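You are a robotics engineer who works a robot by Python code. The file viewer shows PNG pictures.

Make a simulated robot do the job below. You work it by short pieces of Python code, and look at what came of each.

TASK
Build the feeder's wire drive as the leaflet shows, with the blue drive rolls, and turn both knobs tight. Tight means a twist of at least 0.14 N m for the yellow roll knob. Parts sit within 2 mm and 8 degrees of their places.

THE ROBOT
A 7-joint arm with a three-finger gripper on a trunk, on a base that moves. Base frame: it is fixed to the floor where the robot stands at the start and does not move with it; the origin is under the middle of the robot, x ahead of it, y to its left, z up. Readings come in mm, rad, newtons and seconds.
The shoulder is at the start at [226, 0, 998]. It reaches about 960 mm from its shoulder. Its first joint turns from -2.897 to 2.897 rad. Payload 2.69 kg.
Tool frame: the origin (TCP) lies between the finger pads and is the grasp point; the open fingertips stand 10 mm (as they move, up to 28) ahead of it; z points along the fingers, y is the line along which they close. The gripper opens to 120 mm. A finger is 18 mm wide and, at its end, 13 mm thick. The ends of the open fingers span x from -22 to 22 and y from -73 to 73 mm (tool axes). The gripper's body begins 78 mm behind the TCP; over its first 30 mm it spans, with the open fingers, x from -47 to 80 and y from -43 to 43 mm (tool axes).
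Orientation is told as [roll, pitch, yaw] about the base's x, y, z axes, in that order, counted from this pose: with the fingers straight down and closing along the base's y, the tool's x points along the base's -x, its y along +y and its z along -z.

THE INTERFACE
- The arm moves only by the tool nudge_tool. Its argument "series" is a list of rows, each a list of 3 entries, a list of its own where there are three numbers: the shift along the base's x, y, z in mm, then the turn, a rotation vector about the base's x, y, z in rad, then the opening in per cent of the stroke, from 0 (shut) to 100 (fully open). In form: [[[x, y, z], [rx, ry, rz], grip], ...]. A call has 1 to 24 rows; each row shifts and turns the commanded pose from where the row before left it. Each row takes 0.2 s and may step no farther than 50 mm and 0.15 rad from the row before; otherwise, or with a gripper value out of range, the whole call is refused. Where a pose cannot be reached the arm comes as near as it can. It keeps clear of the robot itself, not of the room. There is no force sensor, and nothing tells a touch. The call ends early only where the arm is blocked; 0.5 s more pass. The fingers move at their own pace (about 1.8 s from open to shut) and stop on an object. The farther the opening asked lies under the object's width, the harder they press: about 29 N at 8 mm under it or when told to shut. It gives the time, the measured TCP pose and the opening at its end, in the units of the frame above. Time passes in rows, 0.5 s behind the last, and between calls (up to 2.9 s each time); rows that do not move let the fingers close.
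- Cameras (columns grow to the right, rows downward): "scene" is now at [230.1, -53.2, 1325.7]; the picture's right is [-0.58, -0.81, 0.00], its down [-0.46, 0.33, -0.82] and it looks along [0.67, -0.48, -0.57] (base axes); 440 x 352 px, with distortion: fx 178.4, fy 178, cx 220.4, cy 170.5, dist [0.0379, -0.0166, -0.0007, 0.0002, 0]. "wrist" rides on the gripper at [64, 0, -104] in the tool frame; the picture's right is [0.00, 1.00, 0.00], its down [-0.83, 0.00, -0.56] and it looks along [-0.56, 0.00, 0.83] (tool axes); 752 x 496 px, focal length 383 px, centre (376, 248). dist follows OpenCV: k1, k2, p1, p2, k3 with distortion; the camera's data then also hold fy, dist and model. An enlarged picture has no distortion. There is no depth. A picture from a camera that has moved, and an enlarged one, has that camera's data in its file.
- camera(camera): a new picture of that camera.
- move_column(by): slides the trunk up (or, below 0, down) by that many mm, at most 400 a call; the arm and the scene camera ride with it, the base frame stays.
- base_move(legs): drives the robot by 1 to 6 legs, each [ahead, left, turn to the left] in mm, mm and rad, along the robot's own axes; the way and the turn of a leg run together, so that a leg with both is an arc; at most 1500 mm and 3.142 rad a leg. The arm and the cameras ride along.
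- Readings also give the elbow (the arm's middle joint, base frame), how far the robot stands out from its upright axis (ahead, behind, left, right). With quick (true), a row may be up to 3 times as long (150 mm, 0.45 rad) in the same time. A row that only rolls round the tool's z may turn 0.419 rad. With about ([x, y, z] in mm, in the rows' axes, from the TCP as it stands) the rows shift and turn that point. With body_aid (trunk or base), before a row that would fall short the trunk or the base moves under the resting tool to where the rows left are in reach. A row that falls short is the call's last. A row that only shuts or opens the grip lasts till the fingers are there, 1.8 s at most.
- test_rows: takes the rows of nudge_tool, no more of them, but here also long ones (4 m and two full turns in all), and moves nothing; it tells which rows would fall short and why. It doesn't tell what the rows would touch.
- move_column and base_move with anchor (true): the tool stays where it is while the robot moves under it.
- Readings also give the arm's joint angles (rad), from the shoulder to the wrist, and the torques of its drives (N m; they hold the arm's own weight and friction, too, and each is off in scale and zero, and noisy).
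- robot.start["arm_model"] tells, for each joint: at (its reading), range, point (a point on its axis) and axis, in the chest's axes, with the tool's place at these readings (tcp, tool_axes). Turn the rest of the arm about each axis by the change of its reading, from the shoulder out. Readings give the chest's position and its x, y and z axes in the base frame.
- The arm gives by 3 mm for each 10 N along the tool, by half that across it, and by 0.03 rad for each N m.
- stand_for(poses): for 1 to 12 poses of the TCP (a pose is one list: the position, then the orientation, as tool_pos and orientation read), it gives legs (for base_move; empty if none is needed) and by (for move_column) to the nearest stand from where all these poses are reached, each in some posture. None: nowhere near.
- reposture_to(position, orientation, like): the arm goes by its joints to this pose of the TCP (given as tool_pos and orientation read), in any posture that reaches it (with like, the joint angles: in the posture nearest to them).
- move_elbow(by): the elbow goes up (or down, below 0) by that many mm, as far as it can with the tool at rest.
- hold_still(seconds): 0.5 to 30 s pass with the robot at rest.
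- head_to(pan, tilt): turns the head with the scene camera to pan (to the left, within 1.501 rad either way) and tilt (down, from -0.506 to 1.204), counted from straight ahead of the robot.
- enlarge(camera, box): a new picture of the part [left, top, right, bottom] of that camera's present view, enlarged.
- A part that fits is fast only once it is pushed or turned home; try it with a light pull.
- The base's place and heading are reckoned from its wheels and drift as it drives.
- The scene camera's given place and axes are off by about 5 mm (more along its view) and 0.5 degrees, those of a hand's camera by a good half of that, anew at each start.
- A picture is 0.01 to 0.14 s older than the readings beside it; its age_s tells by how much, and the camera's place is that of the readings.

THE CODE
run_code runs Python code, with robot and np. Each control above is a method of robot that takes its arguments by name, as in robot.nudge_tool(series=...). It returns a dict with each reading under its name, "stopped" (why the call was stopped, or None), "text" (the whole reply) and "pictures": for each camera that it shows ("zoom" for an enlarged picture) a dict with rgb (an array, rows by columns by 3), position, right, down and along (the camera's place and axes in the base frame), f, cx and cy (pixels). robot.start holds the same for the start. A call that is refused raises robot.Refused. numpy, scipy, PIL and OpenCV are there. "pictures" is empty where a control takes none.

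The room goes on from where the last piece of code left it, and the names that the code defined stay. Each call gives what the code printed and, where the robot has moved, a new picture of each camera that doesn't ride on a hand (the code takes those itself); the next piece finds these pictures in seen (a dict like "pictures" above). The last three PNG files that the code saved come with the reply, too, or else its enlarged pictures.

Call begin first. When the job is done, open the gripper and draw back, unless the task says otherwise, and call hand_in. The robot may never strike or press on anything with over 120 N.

Request:
begin()

```text
The code runs in /workdir/runs/start0.
time: 0.0
tool_pos: [503.3, -248.5, 1000.2]
orientation: [0.001, 0.001, 0.0]
width: 120.0
joint angles: [-0.34, 1.836, 1.061, 2.026, 1.087, 1.883, 1.309]
joint torques: [-0.2, 13.12, -7.97, -2.16, 0.1, -0.02, 0.04]
elbow: [562.3, 83.5, 1109.2]
trunk travel left (down, up): [-575.0, 38.0]
robot x, y, heading: [2.0, 3.4, -0.002]
stands out: [630.0, 306.0, 306.0, 330.0]
chest position: [125.1, 0.3, 998.5]
chest axes: [[1.0, 0.0, 0.0], [0.0, 1.0, 0.0], [0.0, 0.0, 1.0]]
head pan, tilt: [-0.623, 0.6]
at 0 s; pictures: scene
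```

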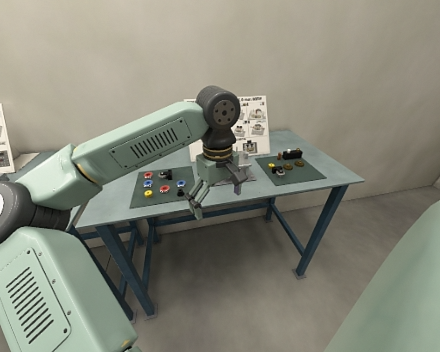

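```python
print(robot.start.keys())
print(robot.start['arm_model'])
from PIL import Image
def save(p,name,scale=1):
    im=Image.fromarray(p['rgb'])
    if scale!=1: im=im.resize((int(im.width*scale),int(im.height*scale)),Image.LANCZOS)
    im.save(name)
r=robot.camera(camera='wrist'); print(r['text']); save(r['pictures']['wrist'],'w.png')
r=robot.enlarge(camera='scene',box=[110,80,350,230]); print(r['text']); save(r['pictures']['zoom'],'z.png')
print({k:v for k,v in r['pictures']['zoom'].items() if k!='rgb'}, r['pictures']['zoom']['rgb'].shape)
```

```text
dict_keys(['stopped', 'text', 'time', 'tool_pos', 'orientation', 'width', 'joint angles', 'joint torques', 'elbow', 'trunk travel left (down, up)', 'robot x, y, heading', 'stands out', 'chest position', 'chest axes', 'head pan, tilt', 'pictures', 'arm_model'])
{'at': [-0.34034, 1.83539, 1.06064, 2.02545, 1.08751, 1.88391, 1.3097], 'range': [[-2.86234, 2.86234], [-1.15192, 2.16421], [-2.56563, 2.56563], [0.03491, 2.56563], [-2.86234, 2.86234], [-2.00713, 2.00713], [-3.00197, 3.00197]], 'point': [[100.0, 0.0, 100.0], [100.0, 0.0, 0.0], [198.3, 34.8, 28.3], [433.6, 85.4, 110.8], [436.7, -23.6, 161.9], [376.5, -248.5, 237.4], [376.4, -248.6, 167.4]], 'axis': [[0.0, 0.0, -1.0], [0.3338, -0.9427, 0.0], [0.9098, 0.3221, 0.2616], [0.3782, -0.3841, -0.8423], [-0.2461, -0.9188, 0.3085], [0.9659, -0.2587, -0.0001], [-0.0002, -0.0005, -1.0]], 'slides': [False, False, False, False, False, False, False], 'tcp': [376.4, -248.7, 2.0], 'tool_axes': [[-1.0, 0.0006, 0.0002], [0.0006, 1.0, -0.0005], [-0.0002, -0.0005, -1.0]]}
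taken
1.86 times; it has an f, cx and cy of its own
{'position': array([ 230.1,  -53.2, 1325.7]), 'right': array([-0.583 , -0.8125,  0.    ]), 'down': array([-0.4592,  0.3295, -0.825 ]), 'along': array([ 0.6702, -0.481 , -0.5652]), 'f': 331.6, 'cx': 202.8, 'cy': 203.5, 'age_s': 0.09} (351, 440, 3)
at 0 s; pictures: w.png, z.png
```

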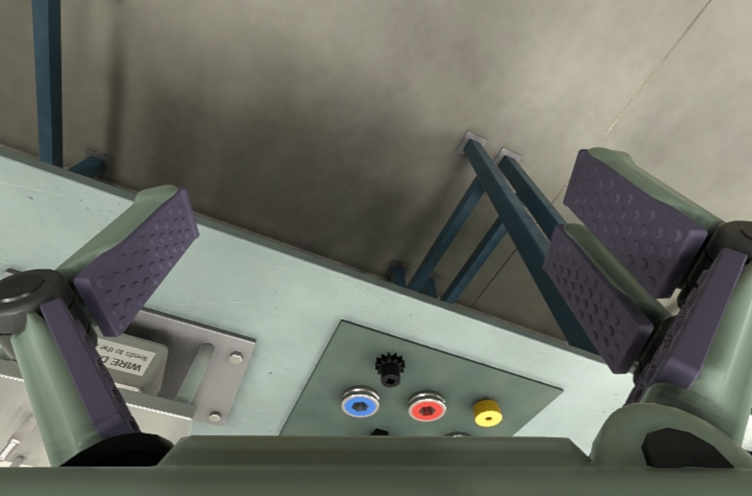

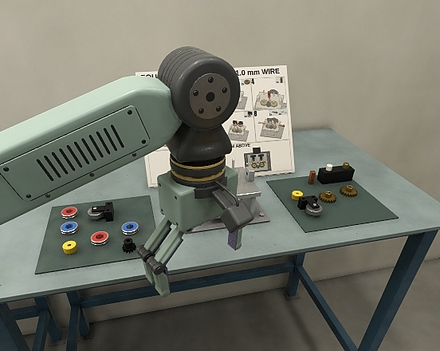

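```python
import cv2, time
from scipy.spatial.transform import Rotation as Rot
R0=np.diag([-1.,1,-1])
def Rof(o): return Rot.from_euler('xyz',o).as_matrix()@R0
def oof(R): return Rot.from_matrix(R@R0.T).as_euler('xyz')
def ray(p,u,v):
    d=np.array(p['along'])+np.array(p['right'])*(u-p['cx'])/p['f']+np.array(p['down'])*(v-p['cy'])/p.get('fy',p['f'])
    return np.array(p['position'],float),d/np.linalg.norm(d)
def tri(obs):
    A=np.zeros((3,3));b=np.zeros(3);rs=[]
    for p,u,v in obs:
        o,d=ray(p,u,v);M=np.eye(3)-np.outer(d,d);A+=M;b+=M@o;rs.append((o,M))
    x=np.linalg.solve(A,b)
    return x.round(1),[round(float(np.linalg.norm(M@(x-o))),1) for o,M in rs]
def onz(p,u,v,z):
    o,d=ray(p,u,v);return o+d*(z-o[2])/d[2]
def proj(p,X):
    d=np.array(X,float)-p['position'];z=d@p['along']
    return np.array([p['cx']+p['f']*(d@p['right'])/z,p['cy']+p['f']*(d@p['down'])/z]).T
z0=r['pictures']['zoom']
w0=robot.camera(camera='wrist')['pictures']['wrist']
print({k:v for k,v in w0.items() if k!='rgb'})
for a,b in [((360,403),(130,227)),((427,408),(99,237)),((487,412),(69,245))]:
    print(tri([(w0,*a),(z0,*b)]))
for uv in [(0,145),(600,355)]: print(onz(w0,*uv,750))
for uv in [(0,298),(439,226),(330,128),(225,225),(150,187),(294,172),(320,195)]: print(uv,onz(z0,*uv,750))
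```

```text
{'position': array([ 437. , -248.9, 1103. ]), 'right': array([-0.0048,  1.    , -0.    ]), 'down': array([0.8315, 0.004 , 0.5554]), 'along': array([ 0.5554,  0.0027, -0.8315]), 'f': 382.6, 'cx': 376.0, 'cy': 248.0, 'age_s': 0.094}
(array([ 811.7, -265.1,  850.1]), [1.5, 1.5])
(array([ 811.3, -192.4,  856.3]), [1.6, 1.6])
(array([ 811.2, -129.3,  863.2]), [3.6, 3.6])
[ 557.99940832 -601.93844704  750.        ]
[846.88195788  58.7400415  750.        ]
(0, 298) [874.55331248  25.79173901 750.        ]
(439, 226) [  437.4858888  -1014.63867773   750.        ]
(330, 128) [ 1070.88149301 -1376.94821845   750.        ]
(225, 225) [ 789.70711146 -531.51326023  750.        ]
(150, 187) [1093.27170461 -457.4184448   750.        ]
(294, 172) [ 884.6152805  -923.27477132  750.        ]
(320, 195) [ 733.70052987 -874.99000885  750.        ]
at 0 s; pictures: none, as the robot has not moved
```

```python
S={}
def upd(r):
    if 'tool_pos' in r:
        S['p']=np.array(r['tool_pos'],float);S['R']=Rof(r['orientation']);S['w']=r['width'];S['q']=np.array(r['joint angles']);S['r']=r
    return r
upd(robot.start); S['g']=100
def rows_to(p,R,g=None,step=45,rstep=0.13,p0=None,R0_=None):
    p0=S['p'] if p0 is None else p0; Ra=S['R'] if R0_ is None else R0_
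    g=S['g'] if g is None else g
    dp=np.array(p,float)-p0; rv=Rot.from_matrix(R@Ra.T).as_rotvec()
    n=int(max(1,np.ceil(np.linalg.norm(dp)/step),np.ceil(np.linalg.norm(rv)/rstep)))
    return [[(dp/n).tolist(),(rv/n).tolist(),g] for _ in range(n)]
def show(r):
    print('t',r['time'],'pos',r['tool_pos'],'ori',r['orientation'],'w',r['width'],'stopped',r['stopped'])
    print('  q',r['joint angles'],'elbow',r['elbow'])
rows=rows_to([430,50,1100],Rof([0,0,0]))
print(robot.test_rows(series=rows)['text'])
```

```text
every row is in reach
at 0 s; pictures: scene
```

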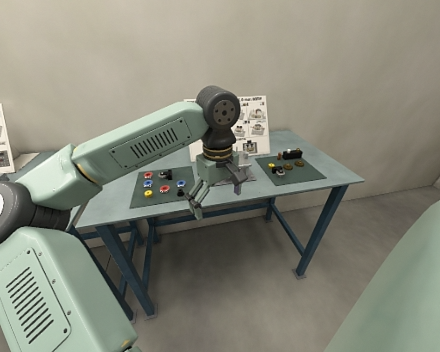

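```python
rows=rows_to([520,100,1050],Rof([0,0,0]))
r=upd(robot.nudge_tool(series=rows)); show(r); print(r['text']); print(r['pictures'].keys())
z=robot.enlarge(camera='scene',box=[180,85,280,170])['pictures']['zoom']; save(z,'z1.png',2); z1=z
z=robot.enlarge(camera='scene',box=[110,100,350,230])['pictures']['zoom']; save(z,'z2.png',2); z2=z
```

```text
t 2.1 pos [520.1, 99.2, 1048.7] ori [-0.005, -0.001, -0.001] w 120.0 stopped None
  q [-1.506, 1.923, 0.901, 2.093, 0.89, 1.906, 2.313] elbow [276.8, 325.1, 1142.8]
time: 2.1
tool_pos: [520.1, 99.2, 1048.7]
orientation: [-0.005, -0.001, -0.001]
width: 120.0
joint angles: [-1.506, 1.923, 0.901, 2.093, 0.89, 1.906, 2.313]
joint torques: [0.58, 12.17, -6.64, -3.17, 0.23, 0.11, 0.0]
elbow: [276.8, 325.1, 1142.8]
joints allow a turn about the tool's z of: [0.698, 0.0]
trunk travel left (down, up): [-575.0, 38.0]
robot x, y, heading: [2.0, 3.4, -0.002]
stands out: [570.0, 306.0, 403.0, 306.0]
chest position: [125.2, 0.2, 999.0]
chest axes: [[1.0, -0.0001, -0.0001], [0.0001, 1.0, 0.0001], [0.0001, -0.0001, 1.0]]
head pan, tilt: [-0.623, 0.6]
dict_keys([])
at 2 s; pictures: scene, z1.png, z2.png
```

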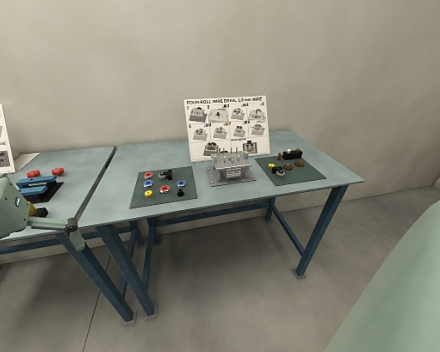

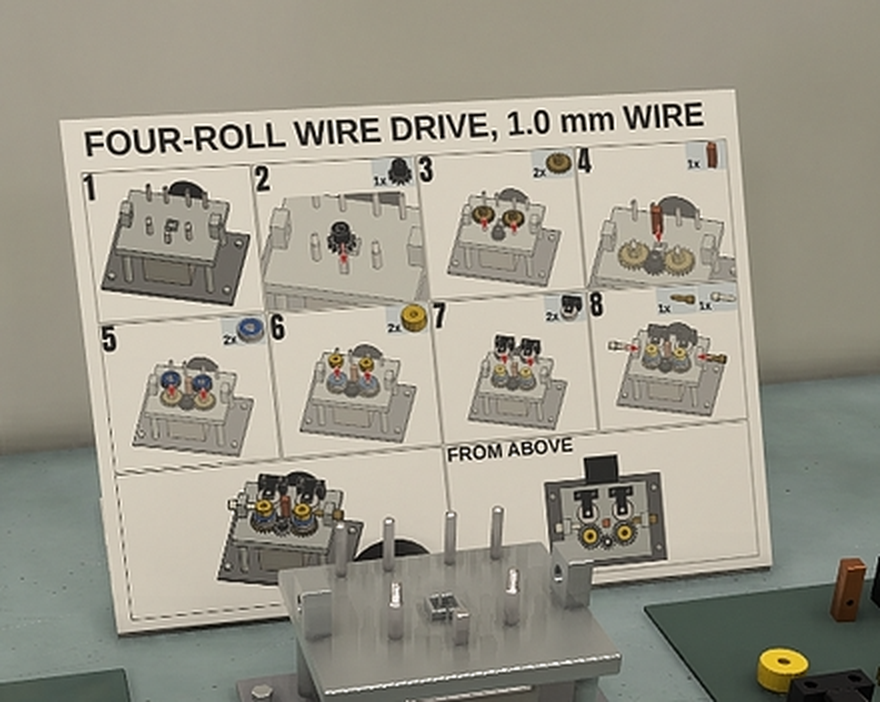

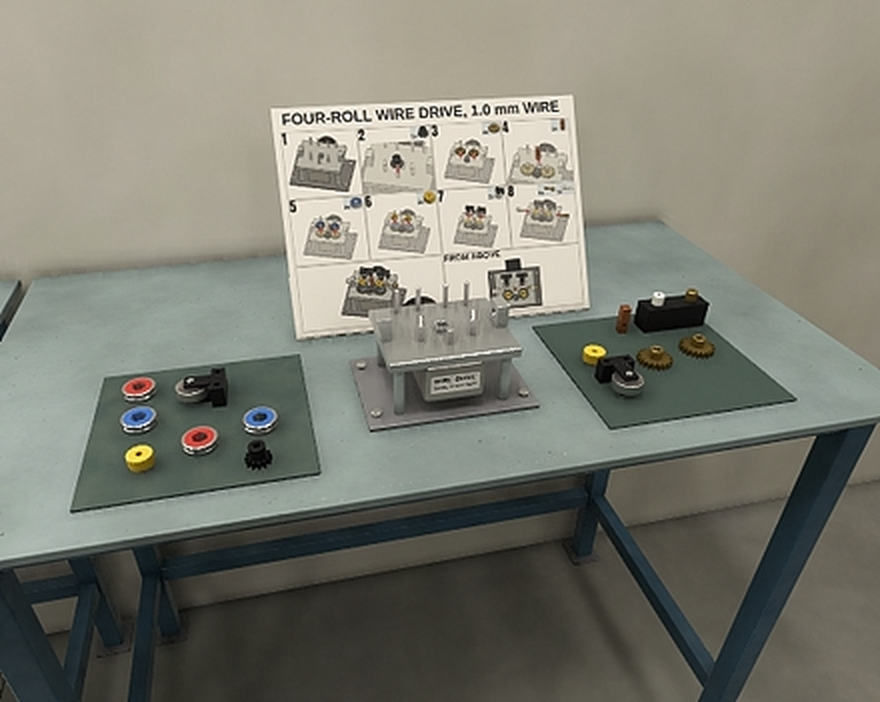

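```python
def zoom(cam,box,name=None,scale=2,flip=False):
    z=robot.enlarge(camera=cam,box=[float(b) for b in box])['pictures']['zoom']
    if name:
        im=Image.fromarray(z['rgb']); 
        if scale!=1: im=im.resize((int(im.width*scale),int(im.height*scale)),Image.LANCZOS)
        if flip: im=im.rotate(180)
        im.save(name)
    return z
a=zoom('scene',[183,95,233,140],'a.png',2.5);print(a['f'],a['rgb'].shape)
a=zoom('scene',[222,95,272,140],'b.png',2.5)
a=zoom('scene',[245,135,325,190],'c.png',2.5)
```

```text
1399.9 (351, 440, 3)
at 2 s; pictures: a.png, b.png, c.png
```

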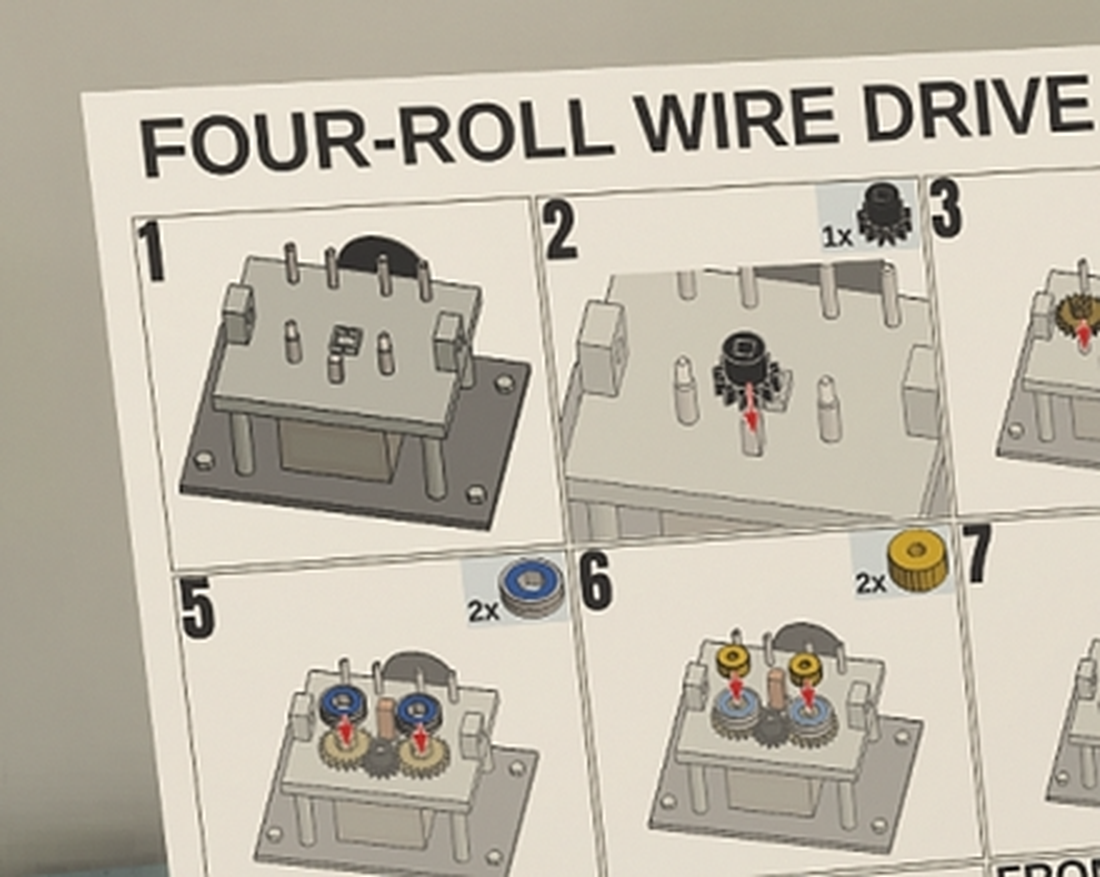

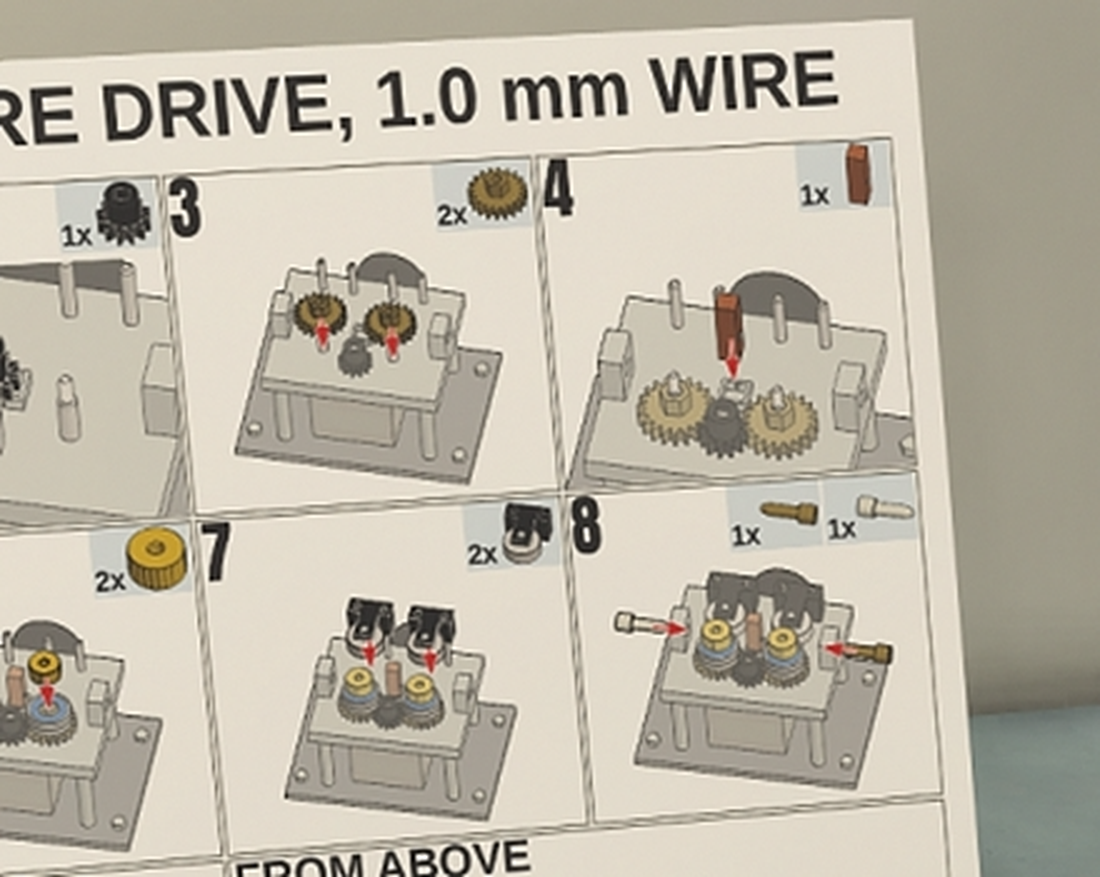

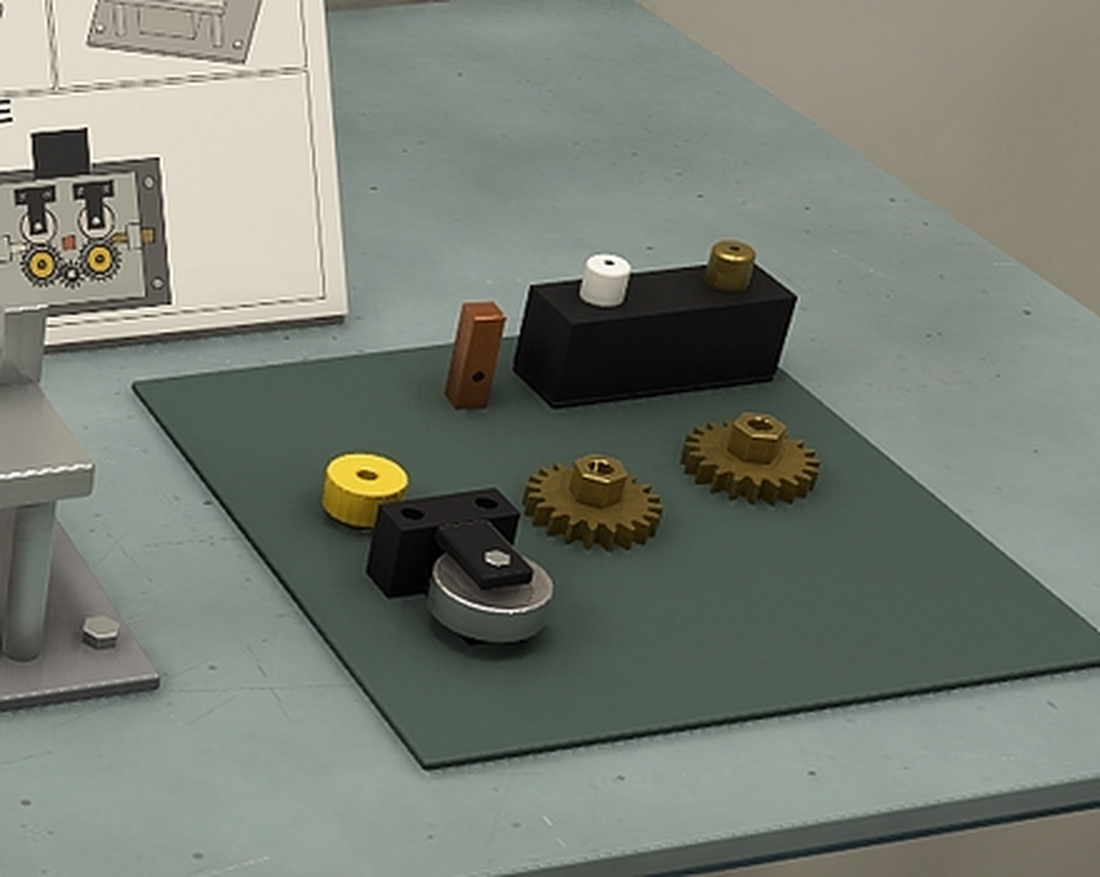

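```python
def wcam(name=None,scale=1.5,flip=False):
    p=robot.camera(camera='wrist')['pictures']['wrist']
    if name:
        im=Image.fromarray(p['rgb']); im=im.resize((int(im.width*scale),int(im.height*scale)),Image.LANCZOS)
        if flip: im=im.rotate(180)
        im.save(name)
    return p
w1=wcam('a.png',1.5)
zz=zoom('scene',[110,140,210,220],'b.png',2.5)
zf=zoom('scene',[195,140,265,196],'c.png',2.5)
```

```text
at 2 s; pictures: a.png, b.png, c.png
```

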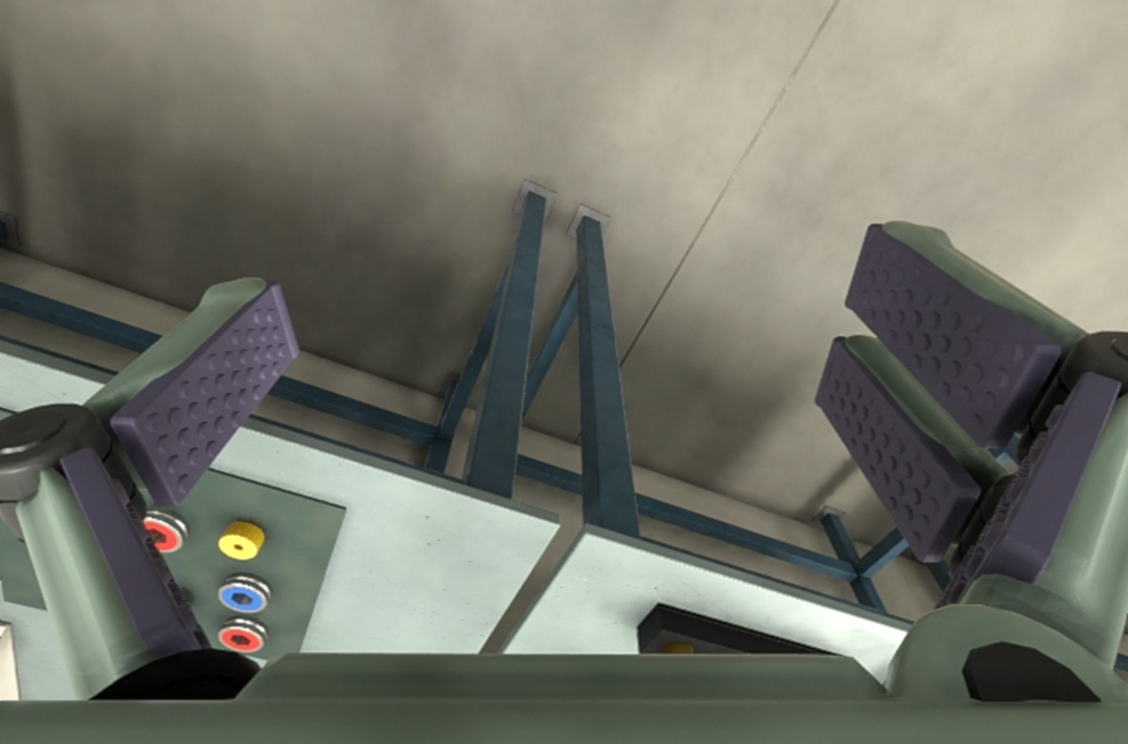

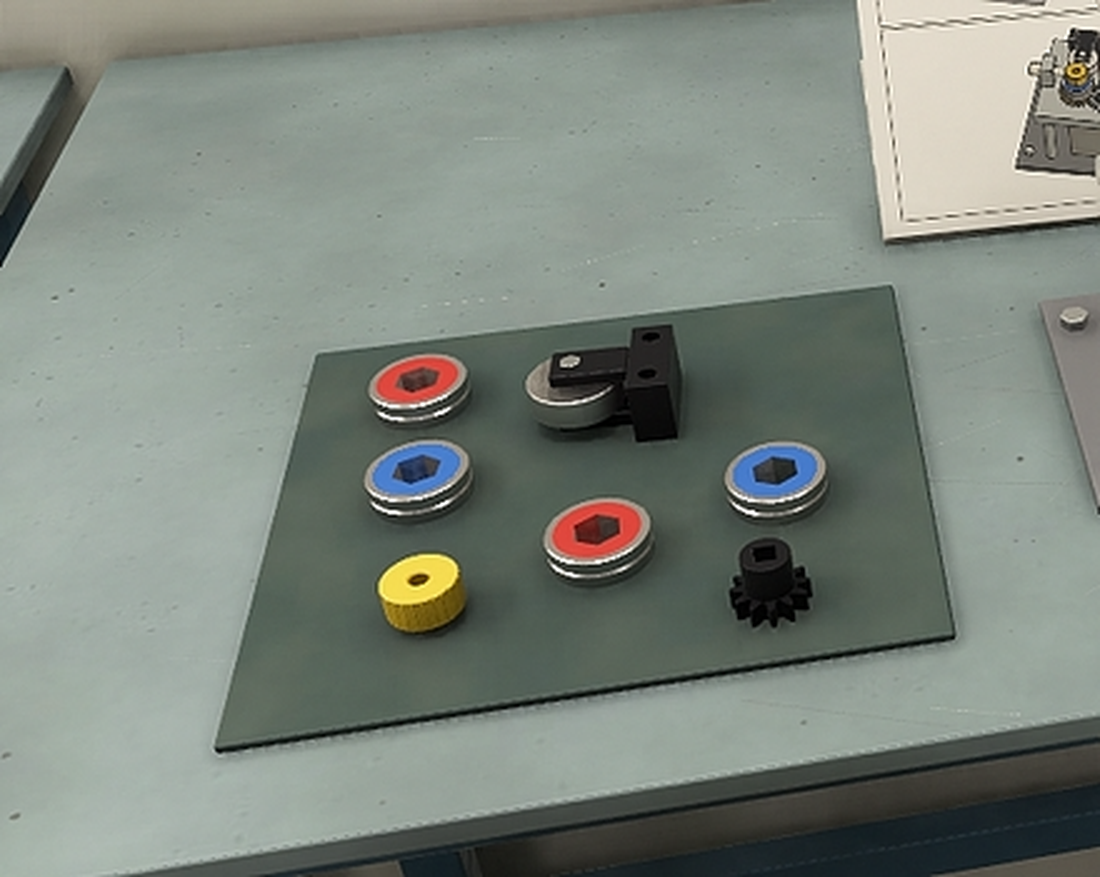

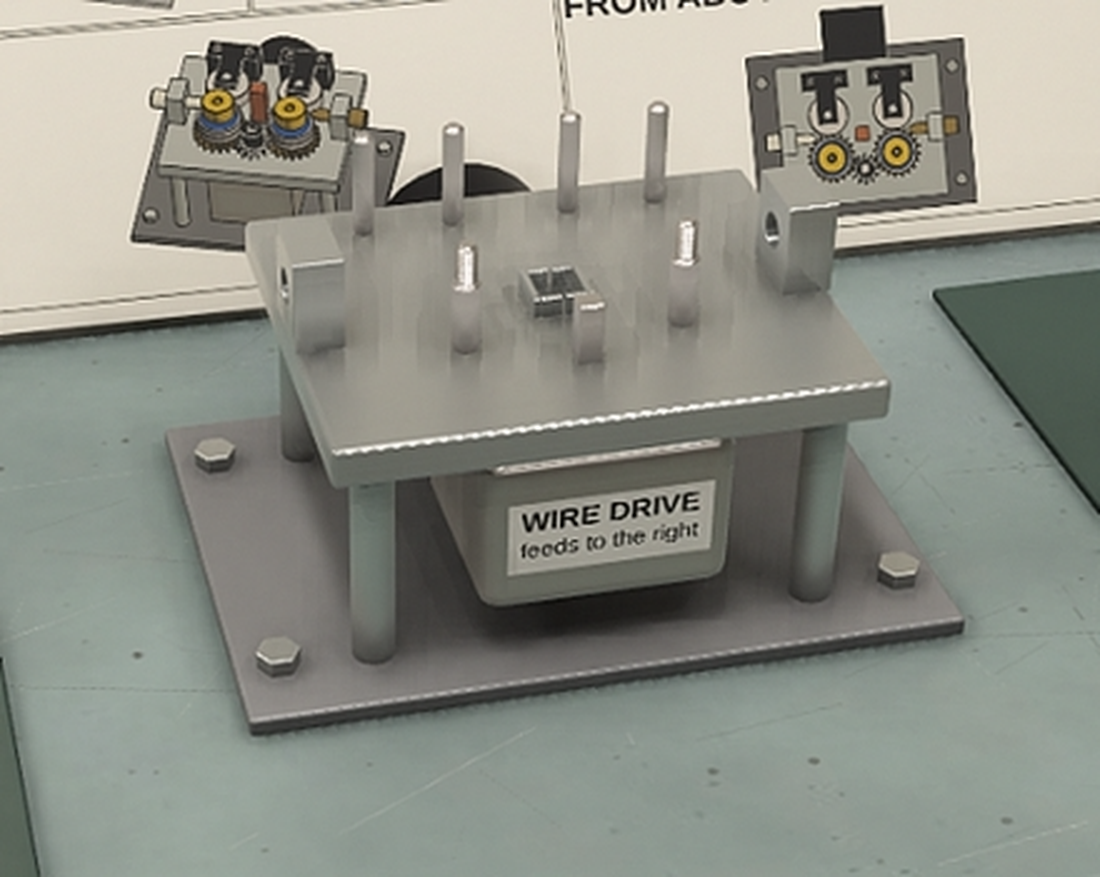

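```python
c=tri([(w1,346/1.5,507/1.5),(w0,563,388),(zz,216/2.5,747/2.5)]);print(c)
print(tri([(w1,238/1.5,546/1.5),(w0,489,418),(zz,420/2.5,579/2.5)]))
print(tri([(w0,341,320),(zz,955/2.5,635/2.5)]))
zt=c[0][2]
for uv in [(216,747),(955,635),(891,286),(316,353)]: print(onz(zz,uv[0]/2.5,uv[1]/2.5,zt))
print('feeder base')
for uv in [(250,725),(963,622),(166,432)]: print(onz(zf,uv[0]/2.5,uv[1]/2.5,zt+4))
print('right mat')
for uv in [(611,427),(797,400),(533,327)]: print(onz(z2,uv[0]/2,uv[1]/2,zt))
print('edge')
for uv in [(0,562),(879,415),(298,340),(592,310)]: print(onz(z2,uv[0]/2,uv[1]/2,zt))
print('leg foot', onz(w1,536/1.5,200/1.5,0))
```

```text
(array([767.5, -57.6, 863.6]), [2.9, 2.9, 5.5])
(array([ 787.2, -132.9,  882.9]), [2.9, 2.8, 5.4])
(array([ 697.4, -280.8,  841.8]), [3.2, 3.2])
[773.26985657 -53.63928179 863.6       ]
[ 680.57034746 -271.63645219  863.6       ]
[ 888.21611097 -358.07146667  863.6       ]
[ 981.53314166 -140.94172623  863.6       ]
feeder base
[ 704.82564499 -346.27986878  867.6       ]
[ 628.96499843 -526.78365207  867.6       ]
[ 834.04496461 -400.73070067  867.6       ]
right mat
[ 557.87978483 -566.46643213  863.6       ]
[ 464.78558064 -780.6578094   863.6       ]
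[ 762.51417422 -649.91331691  863.6       ]
edge
[744.98120724  10.65293314 863.6       ]
[ 396.20439056 -828.14035629  863.6       ]
[ 919.6789021  -373.19293144  863.6       ]
[ 747.61161724 -751.95370045  863.6       ]
leg foot [808.54464341  36.0221945    0.        ]
at 2 s; pictures: none, as the robot has not moved
```

```python
r=upd(robot.move_column(by=36)); show(r)
r=upd(robot.base_move(legs=[[0,0,-0.393],[0,-152,0],[215,0,0]])); print(r['text'])
r=upd(robot.head_to(pan=0,tilt=0.75))
```

```text
t 3.0 pos [518.9, 100.2, 1085.7] ori [-0.001, -0.002, 0.001] w 120.0 stopped None
  q [-1.506, 1.934, 0.902, 2.089, 0.888, 1.904, 2.313] elbow [272.2, 327.4, 1183.6]
time: 7.6
tool_pos: [660.8, -336.8, 1086.1]
orientation: [0.0, 0.0, -0.401]
width: 120.0
joint angles: [-1.506, 1.934, 0.901, 2.089, 0.887, 1.904, 2.313]
joint torques: [0.25, 11.32, -6.61, -3.46, 0.16, 0.06, 0.04]
elbow: [524.1, -32.3, 1181.3]
trunk travel left (down, up): [-610.0, 3.0]
robot x, y, heading: [143.4, -225.8, -0.403]
stands out: [571.0, 306.0, 401.0, 306.0]
chest position: [259.1, -273.9, 1031.8]
chest axes: [[0.9205, -0.3906, -0.0003], [0.3906, 0.9205, -0.0001], [0.0003, 0.0, 1.0]]
head pan, tilt: [-0.623, 0.6]
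at 9 s; pictures: scene
```

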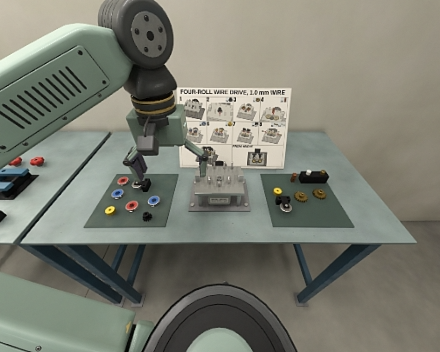

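```python
YAW=-0.395
RT=Rot.from_euler('z',YAW).as_matrix(); OT=np.array([746.,-475,0])
def T2B(p): return OT+RT@np.array(p,float)
def B2T(p): return (np.array(p,float)-OT)@RT
def RTt(yaw=0,pitch=0,roll=0):   # tool rotation in T frame; pitch about tool y, roll about tool x (pre-yaw)
    return Rot.from_euler('xyz',[roll,pitch,yaw]).as_matrix()@R0
def cur(): return B2T(S['p']), RT.T@S['R']
def st(r=None):
    r=r or S['r'];p,R=cur()
    print('t=%.1f'%r['time'],'T',p.round(1),'rpy',np.degrees(oof(R)).round(2),'w',r['width'],'stop',r['stopped'],'q',np.round(r['joint angles'],2))
def go(p,R=None,g=None,step=45,rstep=0.13,hold=0,verbose=True,test=False):
    R=cur()[1] if R is None else R
    if g is not None and not test: S['g']=g
    rows=rows_to(T2B(p),RT@R,g,step,rstep)
    if test: return robot.test_rows(series=rows[:24])['text']
    rows+=[[[0,0,0],[0,0,0],S['g']]]*hold
    for i in range(0,len(rows),24):
        r=upd(robot.nudge_tool(series=rows[i:i+24]))
        if r['stopped']: print('STOPPED',r['text']); break
    if verbose: st()
    return r
LOG=[]
def snap(name=None,scale=1.5,flip=True):
    p=wcam(name,scale,flip); p['tp'],p['tR']=cur(); LOG.append(p)
    return p
def camtool(p):
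    Rc=np.array([p['right'],p['down'],p['along']]).T
    tR=RT@p['tR']
    return (tR.T@(p['position']-T2B(p['tp']))).round(2), np.degrees(Rot.from_matrix(tR.T@Rc).as_euler('xyz')).round(2)
st()
p=snap(); print(camtool(p))
go([-30,0,1060],RTt())
p=snap('a.png'); print(camtool(p))
for i in range(2):
    r=upd(robot.nudge_tool(series=[[[0,0,0],[0,0,0],100]])); st(); p=snap(); print(camtool(p))
```

```text
t=9.0 T [-131.5   94.7 1086.3] rpy [ 0.    0.   -0.34] w 120.0 stop None q [-1.51  1.93  0.9   2.09  0.89  1.9   2.31]
(array([  65.46,   -1.36, -103.6 ]), array([-3.372e+01, -3.000e-02,  8.980e+01]))
t=10.3 T [-3.0600e+01  9.0000e-01  1.0614e+03] rpy [0.34 0.17 0.06] w 120.0 stop None q [-1.12  2.04  1.15  1.9   0.99  1.78  2.19]
(array([  64.86,   -1.2 , -102.81]), array([-33.69,  -0.13,  89.67]))
t=10.6 T [-3.1800e+01  2.0000e-01  1.0615e+03] rpy [0.17 0.   0.11] w 120.0 stop None q [-1.12  2.03  1.15  1.9   0.99  1.77  2.19]
(array([  63.48,   -0.89, -103.7 ]), array([-3.385e+01, -3.000e-02,  8.979e+01]))
t=10.9 T [-3.1900e+01  2.0000e-01  1.0615e+03] rpy [0.17 0.   0.11] w 120.0 stop None q [-1.12  2.03  1.15  1.9   0.99  1.77  2.19]
(array([  63.48,   -0.89, -103.7 ]), array([-3.388e+01, -6.000e-02,  8.979e+01]))
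at 11 s; pictures: scene, a.png
```

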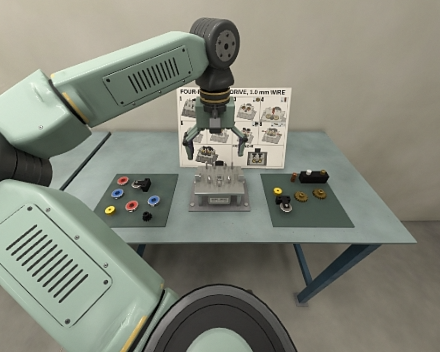

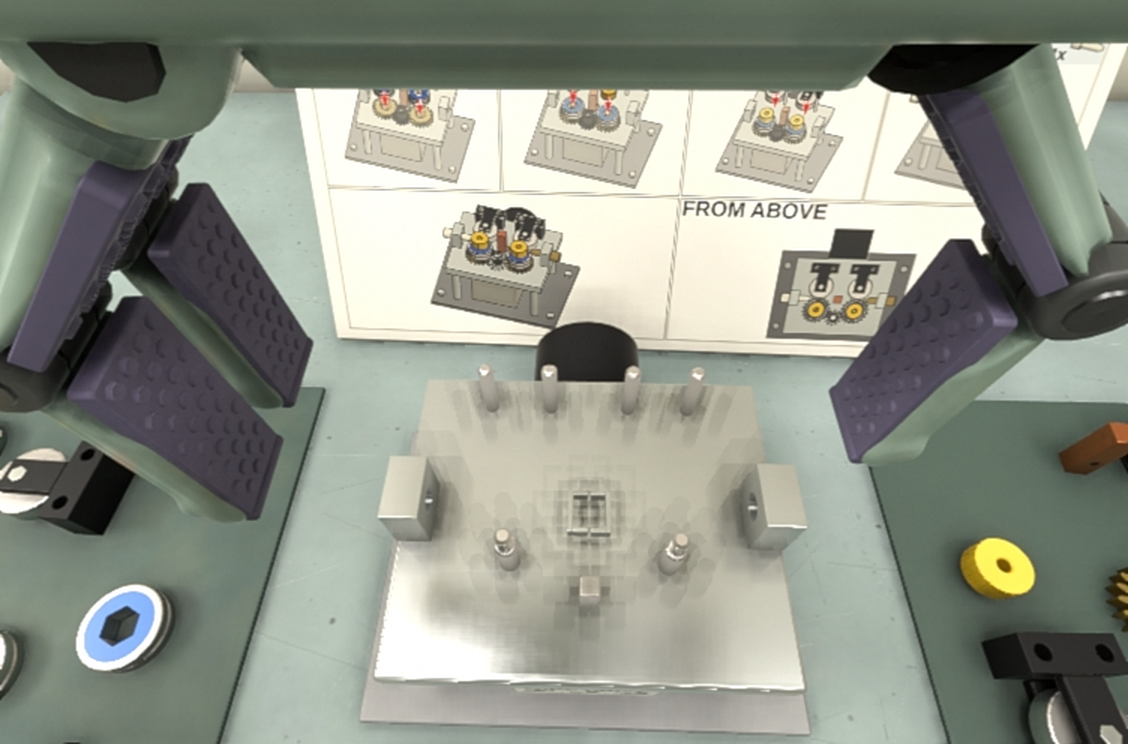

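```python
np.set_printoptions(suppress=True,precision=3,linewidth=160)
def fz(box,name=None,scale=1.5,k=1.5):
    # box given in flipped, k-scaled picture coords
    l,t,rr,b=[x/k for x in box]
    z=zoom('wrist',[752-rr,496-b,752-l,496-t],name,scale,True); z['tp'],z['tR']=cur(); return z
z=fz([750,215,950,350],'a.png');print(z['f'],z['cx'],z['cy'],z['rgb'].shape,z['along'],z['position'],p['along'],p['position'])
z=fz([410,195,610,330],'b.png')
z=fz([440,440,740,640],'c.png');print(z['f'],z['cx'],z['cy'],z['rgb'].shape,z['along'],z['position'])
```

```text
2108.8 1426.7 -81.0 (496, 752, 3) [ 0.516 -0.21  -0.83 ] [ 657.5 -439.3 1165.2] [ 0.516 -0.21  -0.83 ] [ 657.5 -439.3 1165.2]
1422.7 440.3 664.4 (496, 752, 3) [ 0.516 -0.21  -0.83 ] [ 657.5 -439.3 1165.2]
at 11 s; pictures: a.png, b.png, c.png
```

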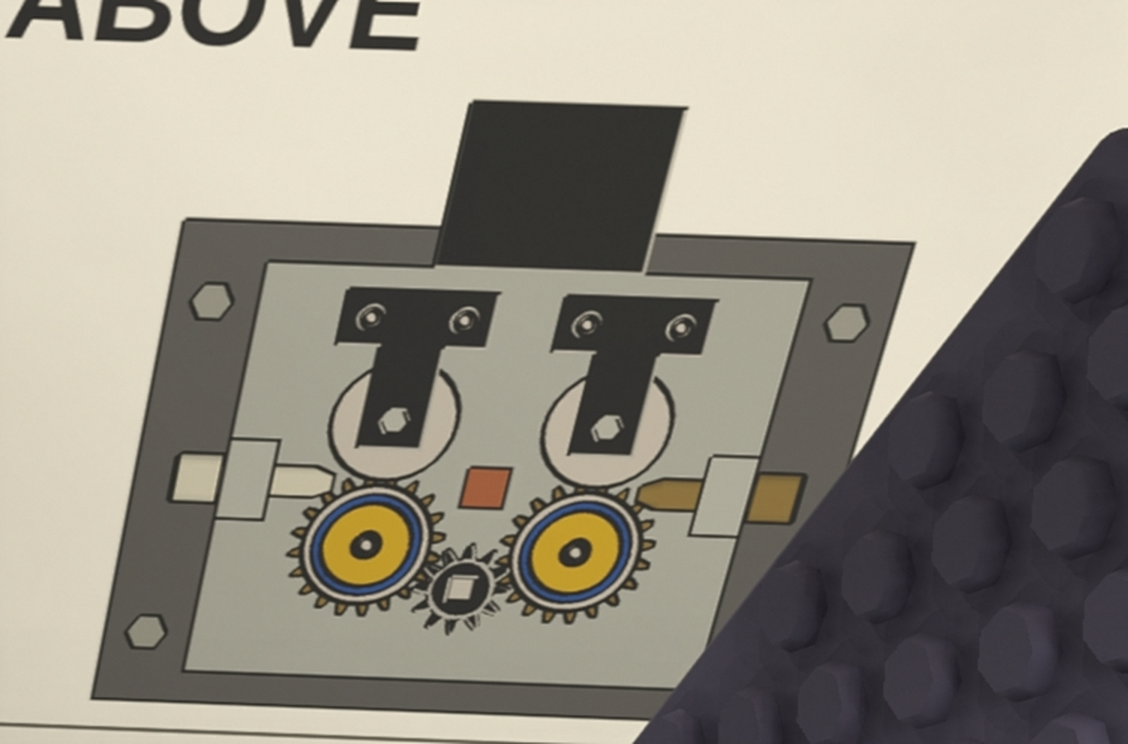

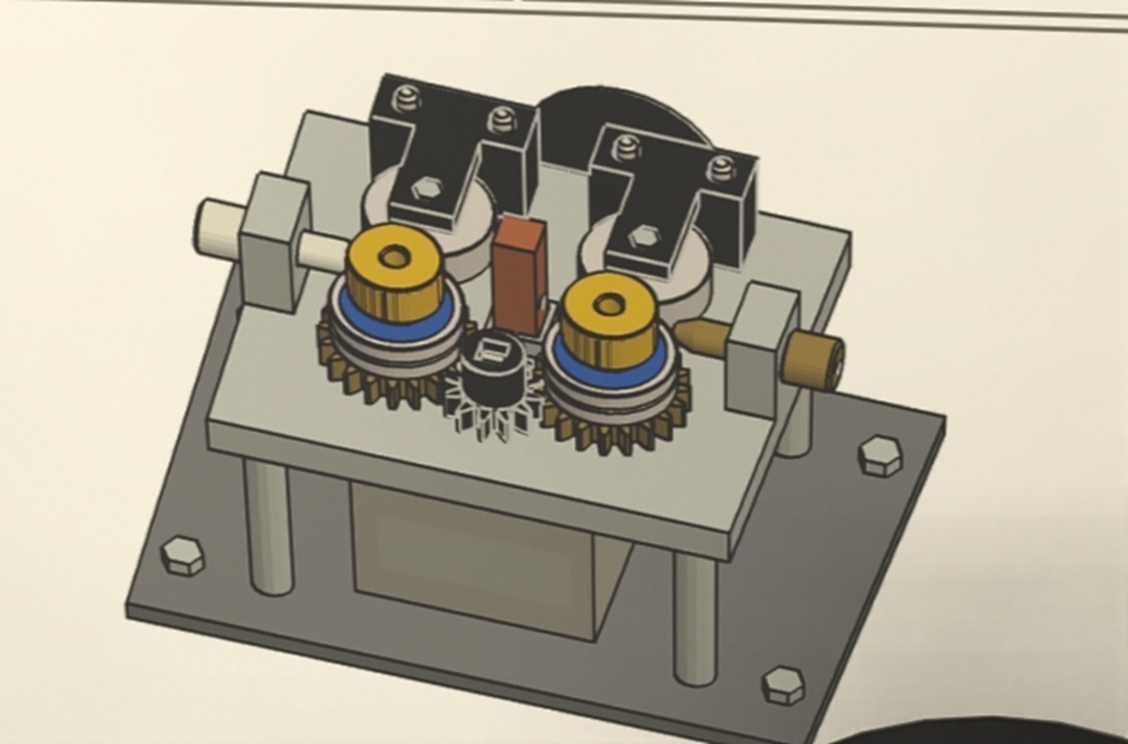

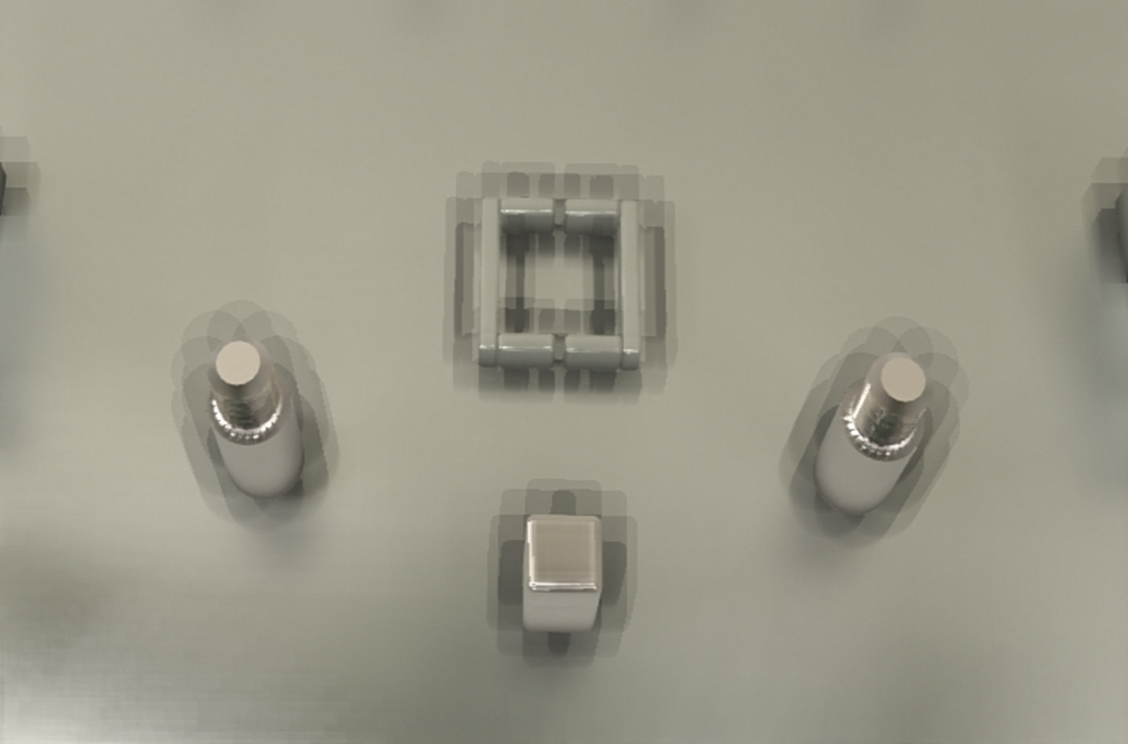

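```python
def settle(s=0.5):
    return upd(robot.hold_still(seconds=s))
d=np.radians
CAL=[]
poses=[([-30,0,1060],(0,0,0)),([-90,0,1040],(0,0,0)),([-70,70,1040],(-20,0,0)),([-70,-70,1040],(20,0,0)),
       ([-20,-10,1040],(0,20,0)),([-60,0,1090],(0,-12,0)),([-40,-40,1040],(35,5,0)),([-40,40,1040],(-35,5,0))]
for P,(y,pt,rl) in poses:
    t=go(P,RTt(d(y),d(pt),d(rl)),test=True)
    if 'every row' not in t: print(P,t); continue
    go(P,RTt(d(y),d(pt),d(rl))); settle(); st(); p=snap(); CAL.append(p); print('   ',camtool(p))
def montage(ims,name,cols=2,flip=True,scale=1):
    ims=[(np.rot90(i,2) if flip else i) for i in ims]
    h,w=ims[0].shape[:2]; rows=(len(ims)+cols-1)//cols
    M=np.zeros((h*rows,w*cols,3),np.uint8)
    for k,i in enumerate(ims): M[k//cols*h:k//cols*h+h,k%cols*w:k%cols*w+w]=i
    im=Image.fromarray(M); im.resize((int(im.width*scale),int(im.height*scale)),Image.LANCZOS).save(name)
montage([p['rgb'] for p in CAL[:4]],'a.png');montage([p['rgb'] for p in CAL[4:]],'b.png')
```

```text
t=11.7 T [ -29.1    1.4 1058.4] rpy [-0.46  0.06  0.11] w 120.0 stop None q [-1.12  2.02  1.16  1.9   0.99  1.77  2.19]
t=12.2 T [ -29.1    1.5 1058.4] rpy [-0.23  0.06  0.  ] w 120.0 stop None q [-1.12  2.02  1.16  1.9   0.99  1.77  2.19]
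    (array([  66.07,   -1.48, -104.23]), array([-33.86,  -0.12,  89.78]))
t=13.1 T [ -90.5   -2.6 1038.6] rpy [ 0.29 -0.34  0.06] w 120.0 stop None q [-1.23  1.99  1.06  2.12  0.95  1.74  2.08]
t=13.6 T [ -90.    -2.5 1038.7] rpy [ 0.23 -0.06  0.  ] w 120.0 stop None q [-1.23  1.99  1.06  2.12  0.94  1.74  2.08]
    (array([  64.22,   -1.49, -103.07]), array([-33.82,  -0.07,  89.71]))
t=14.6 T [ -69.3   70.1 1039.9] rpy [ -0.29  -0.23 -20.23] w 120.0 stop None q [-1.29  1.84  1.04  2.04  1.06  1.89  2.59]
t=15.1 T [ -69.4   69.8 1039.8] rpy [ -0.06  -0.06 -20.  ] w 120.0 stop None q [-1.29  1.85  1.04  2.04  1.06  1.89  2.58]
    (array([  64.79,    0.11, -103.36]), array([-33.86,  -0.01,  89.86]))
t=16.8 T [ -71.6  -70.3 1039.2] rpy [-0.23  0.23 20.05] w 120.0 stop None q [-1.    2.    1.12  2.05  0.98  1.73  1.59]
t=17.3 T [ -71.4  -70.4 1039. ] rpy [-0.23  0.17 19.88] w 120.0 stop None q [-1.    2.    1.12  2.05  0.98  1.73  1.59]
    (array([  63.46,   -0.94, -103.41]), array([-33.79,  -0.1 ,  89.67]))
t=18.5 T [ -19.2  -10.5 1039.6] rpy [-0.29 20.34 -0.17] w 120.0 stop None q [-0.89  1.92  1.29  1.66  0.89  2.01  2.18]
t=19.0 T [ -19.5  -10.6 1039.8] rpy [ 0.   19.94 -0.  ] w 120.0 stop None q [-0.89  1.92  1.29  1.66  0.89  2.01  2.17]
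    (array([  65.64,    0.6 , -103.63]), array([-33.72,  -0.09,  89.64]))
t=20.5 T [ -60.7    2.1 1092.1] rpy [ -0.11 -11.97   0.06] w 120.0 stop None q [-1.21  1.96  0.92  2.07  1.08  1.78  2.08]
t=21.0 T [ -60.8    2.2 1092. ] rpy [ -0.17 -11.86   0.06] w 120.0 stop None q [-1.21  1.96  0.93  2.07  1.08  1.78  2.08]
    (array([  63.86,   -1.77, -103.43]), array([-33.9 ,   0.04,  89.78]))
t=22.7 T [ -40.   -39.2 1039.3] rpy [ 0.23  4.87 35.01] w 120.0 stop None q [-1.03  2.01  1.2   1.92  0.94  1.73  1.5 ]
t=23.2 T [ -39.8  -39.  1039.2] rpy [ 0.11  4.87 34.89] w 120.0 stop None q [-1.04  2.01  1.2   1.92  0.94  1.73  1.5 ]
    (array([  65.52,   -2.15, -103.62]), array([-33.83,  -0.01,  89.66]))
t=25.6 T [ -38.9   39.9 1038.6] rpy [  0.     4.7  -35.12] w 120.0 stop None q [-1.11  1.87  1.12  1.92  1.09  1.94  2.79]
t=26.1 T [ -38.8   39.5 1038.7] rpy [  0.     4.81 -34.89] w 120.0 stop None q [-1.11  1.87  1.12  1.92  1.09  1.95  2.79]
    (array([  65.25,   -0.47, -104.59]), array([-33.74,   0.03,  89.79]))
at 26 s; pictures: scene, a.png, b.png
```

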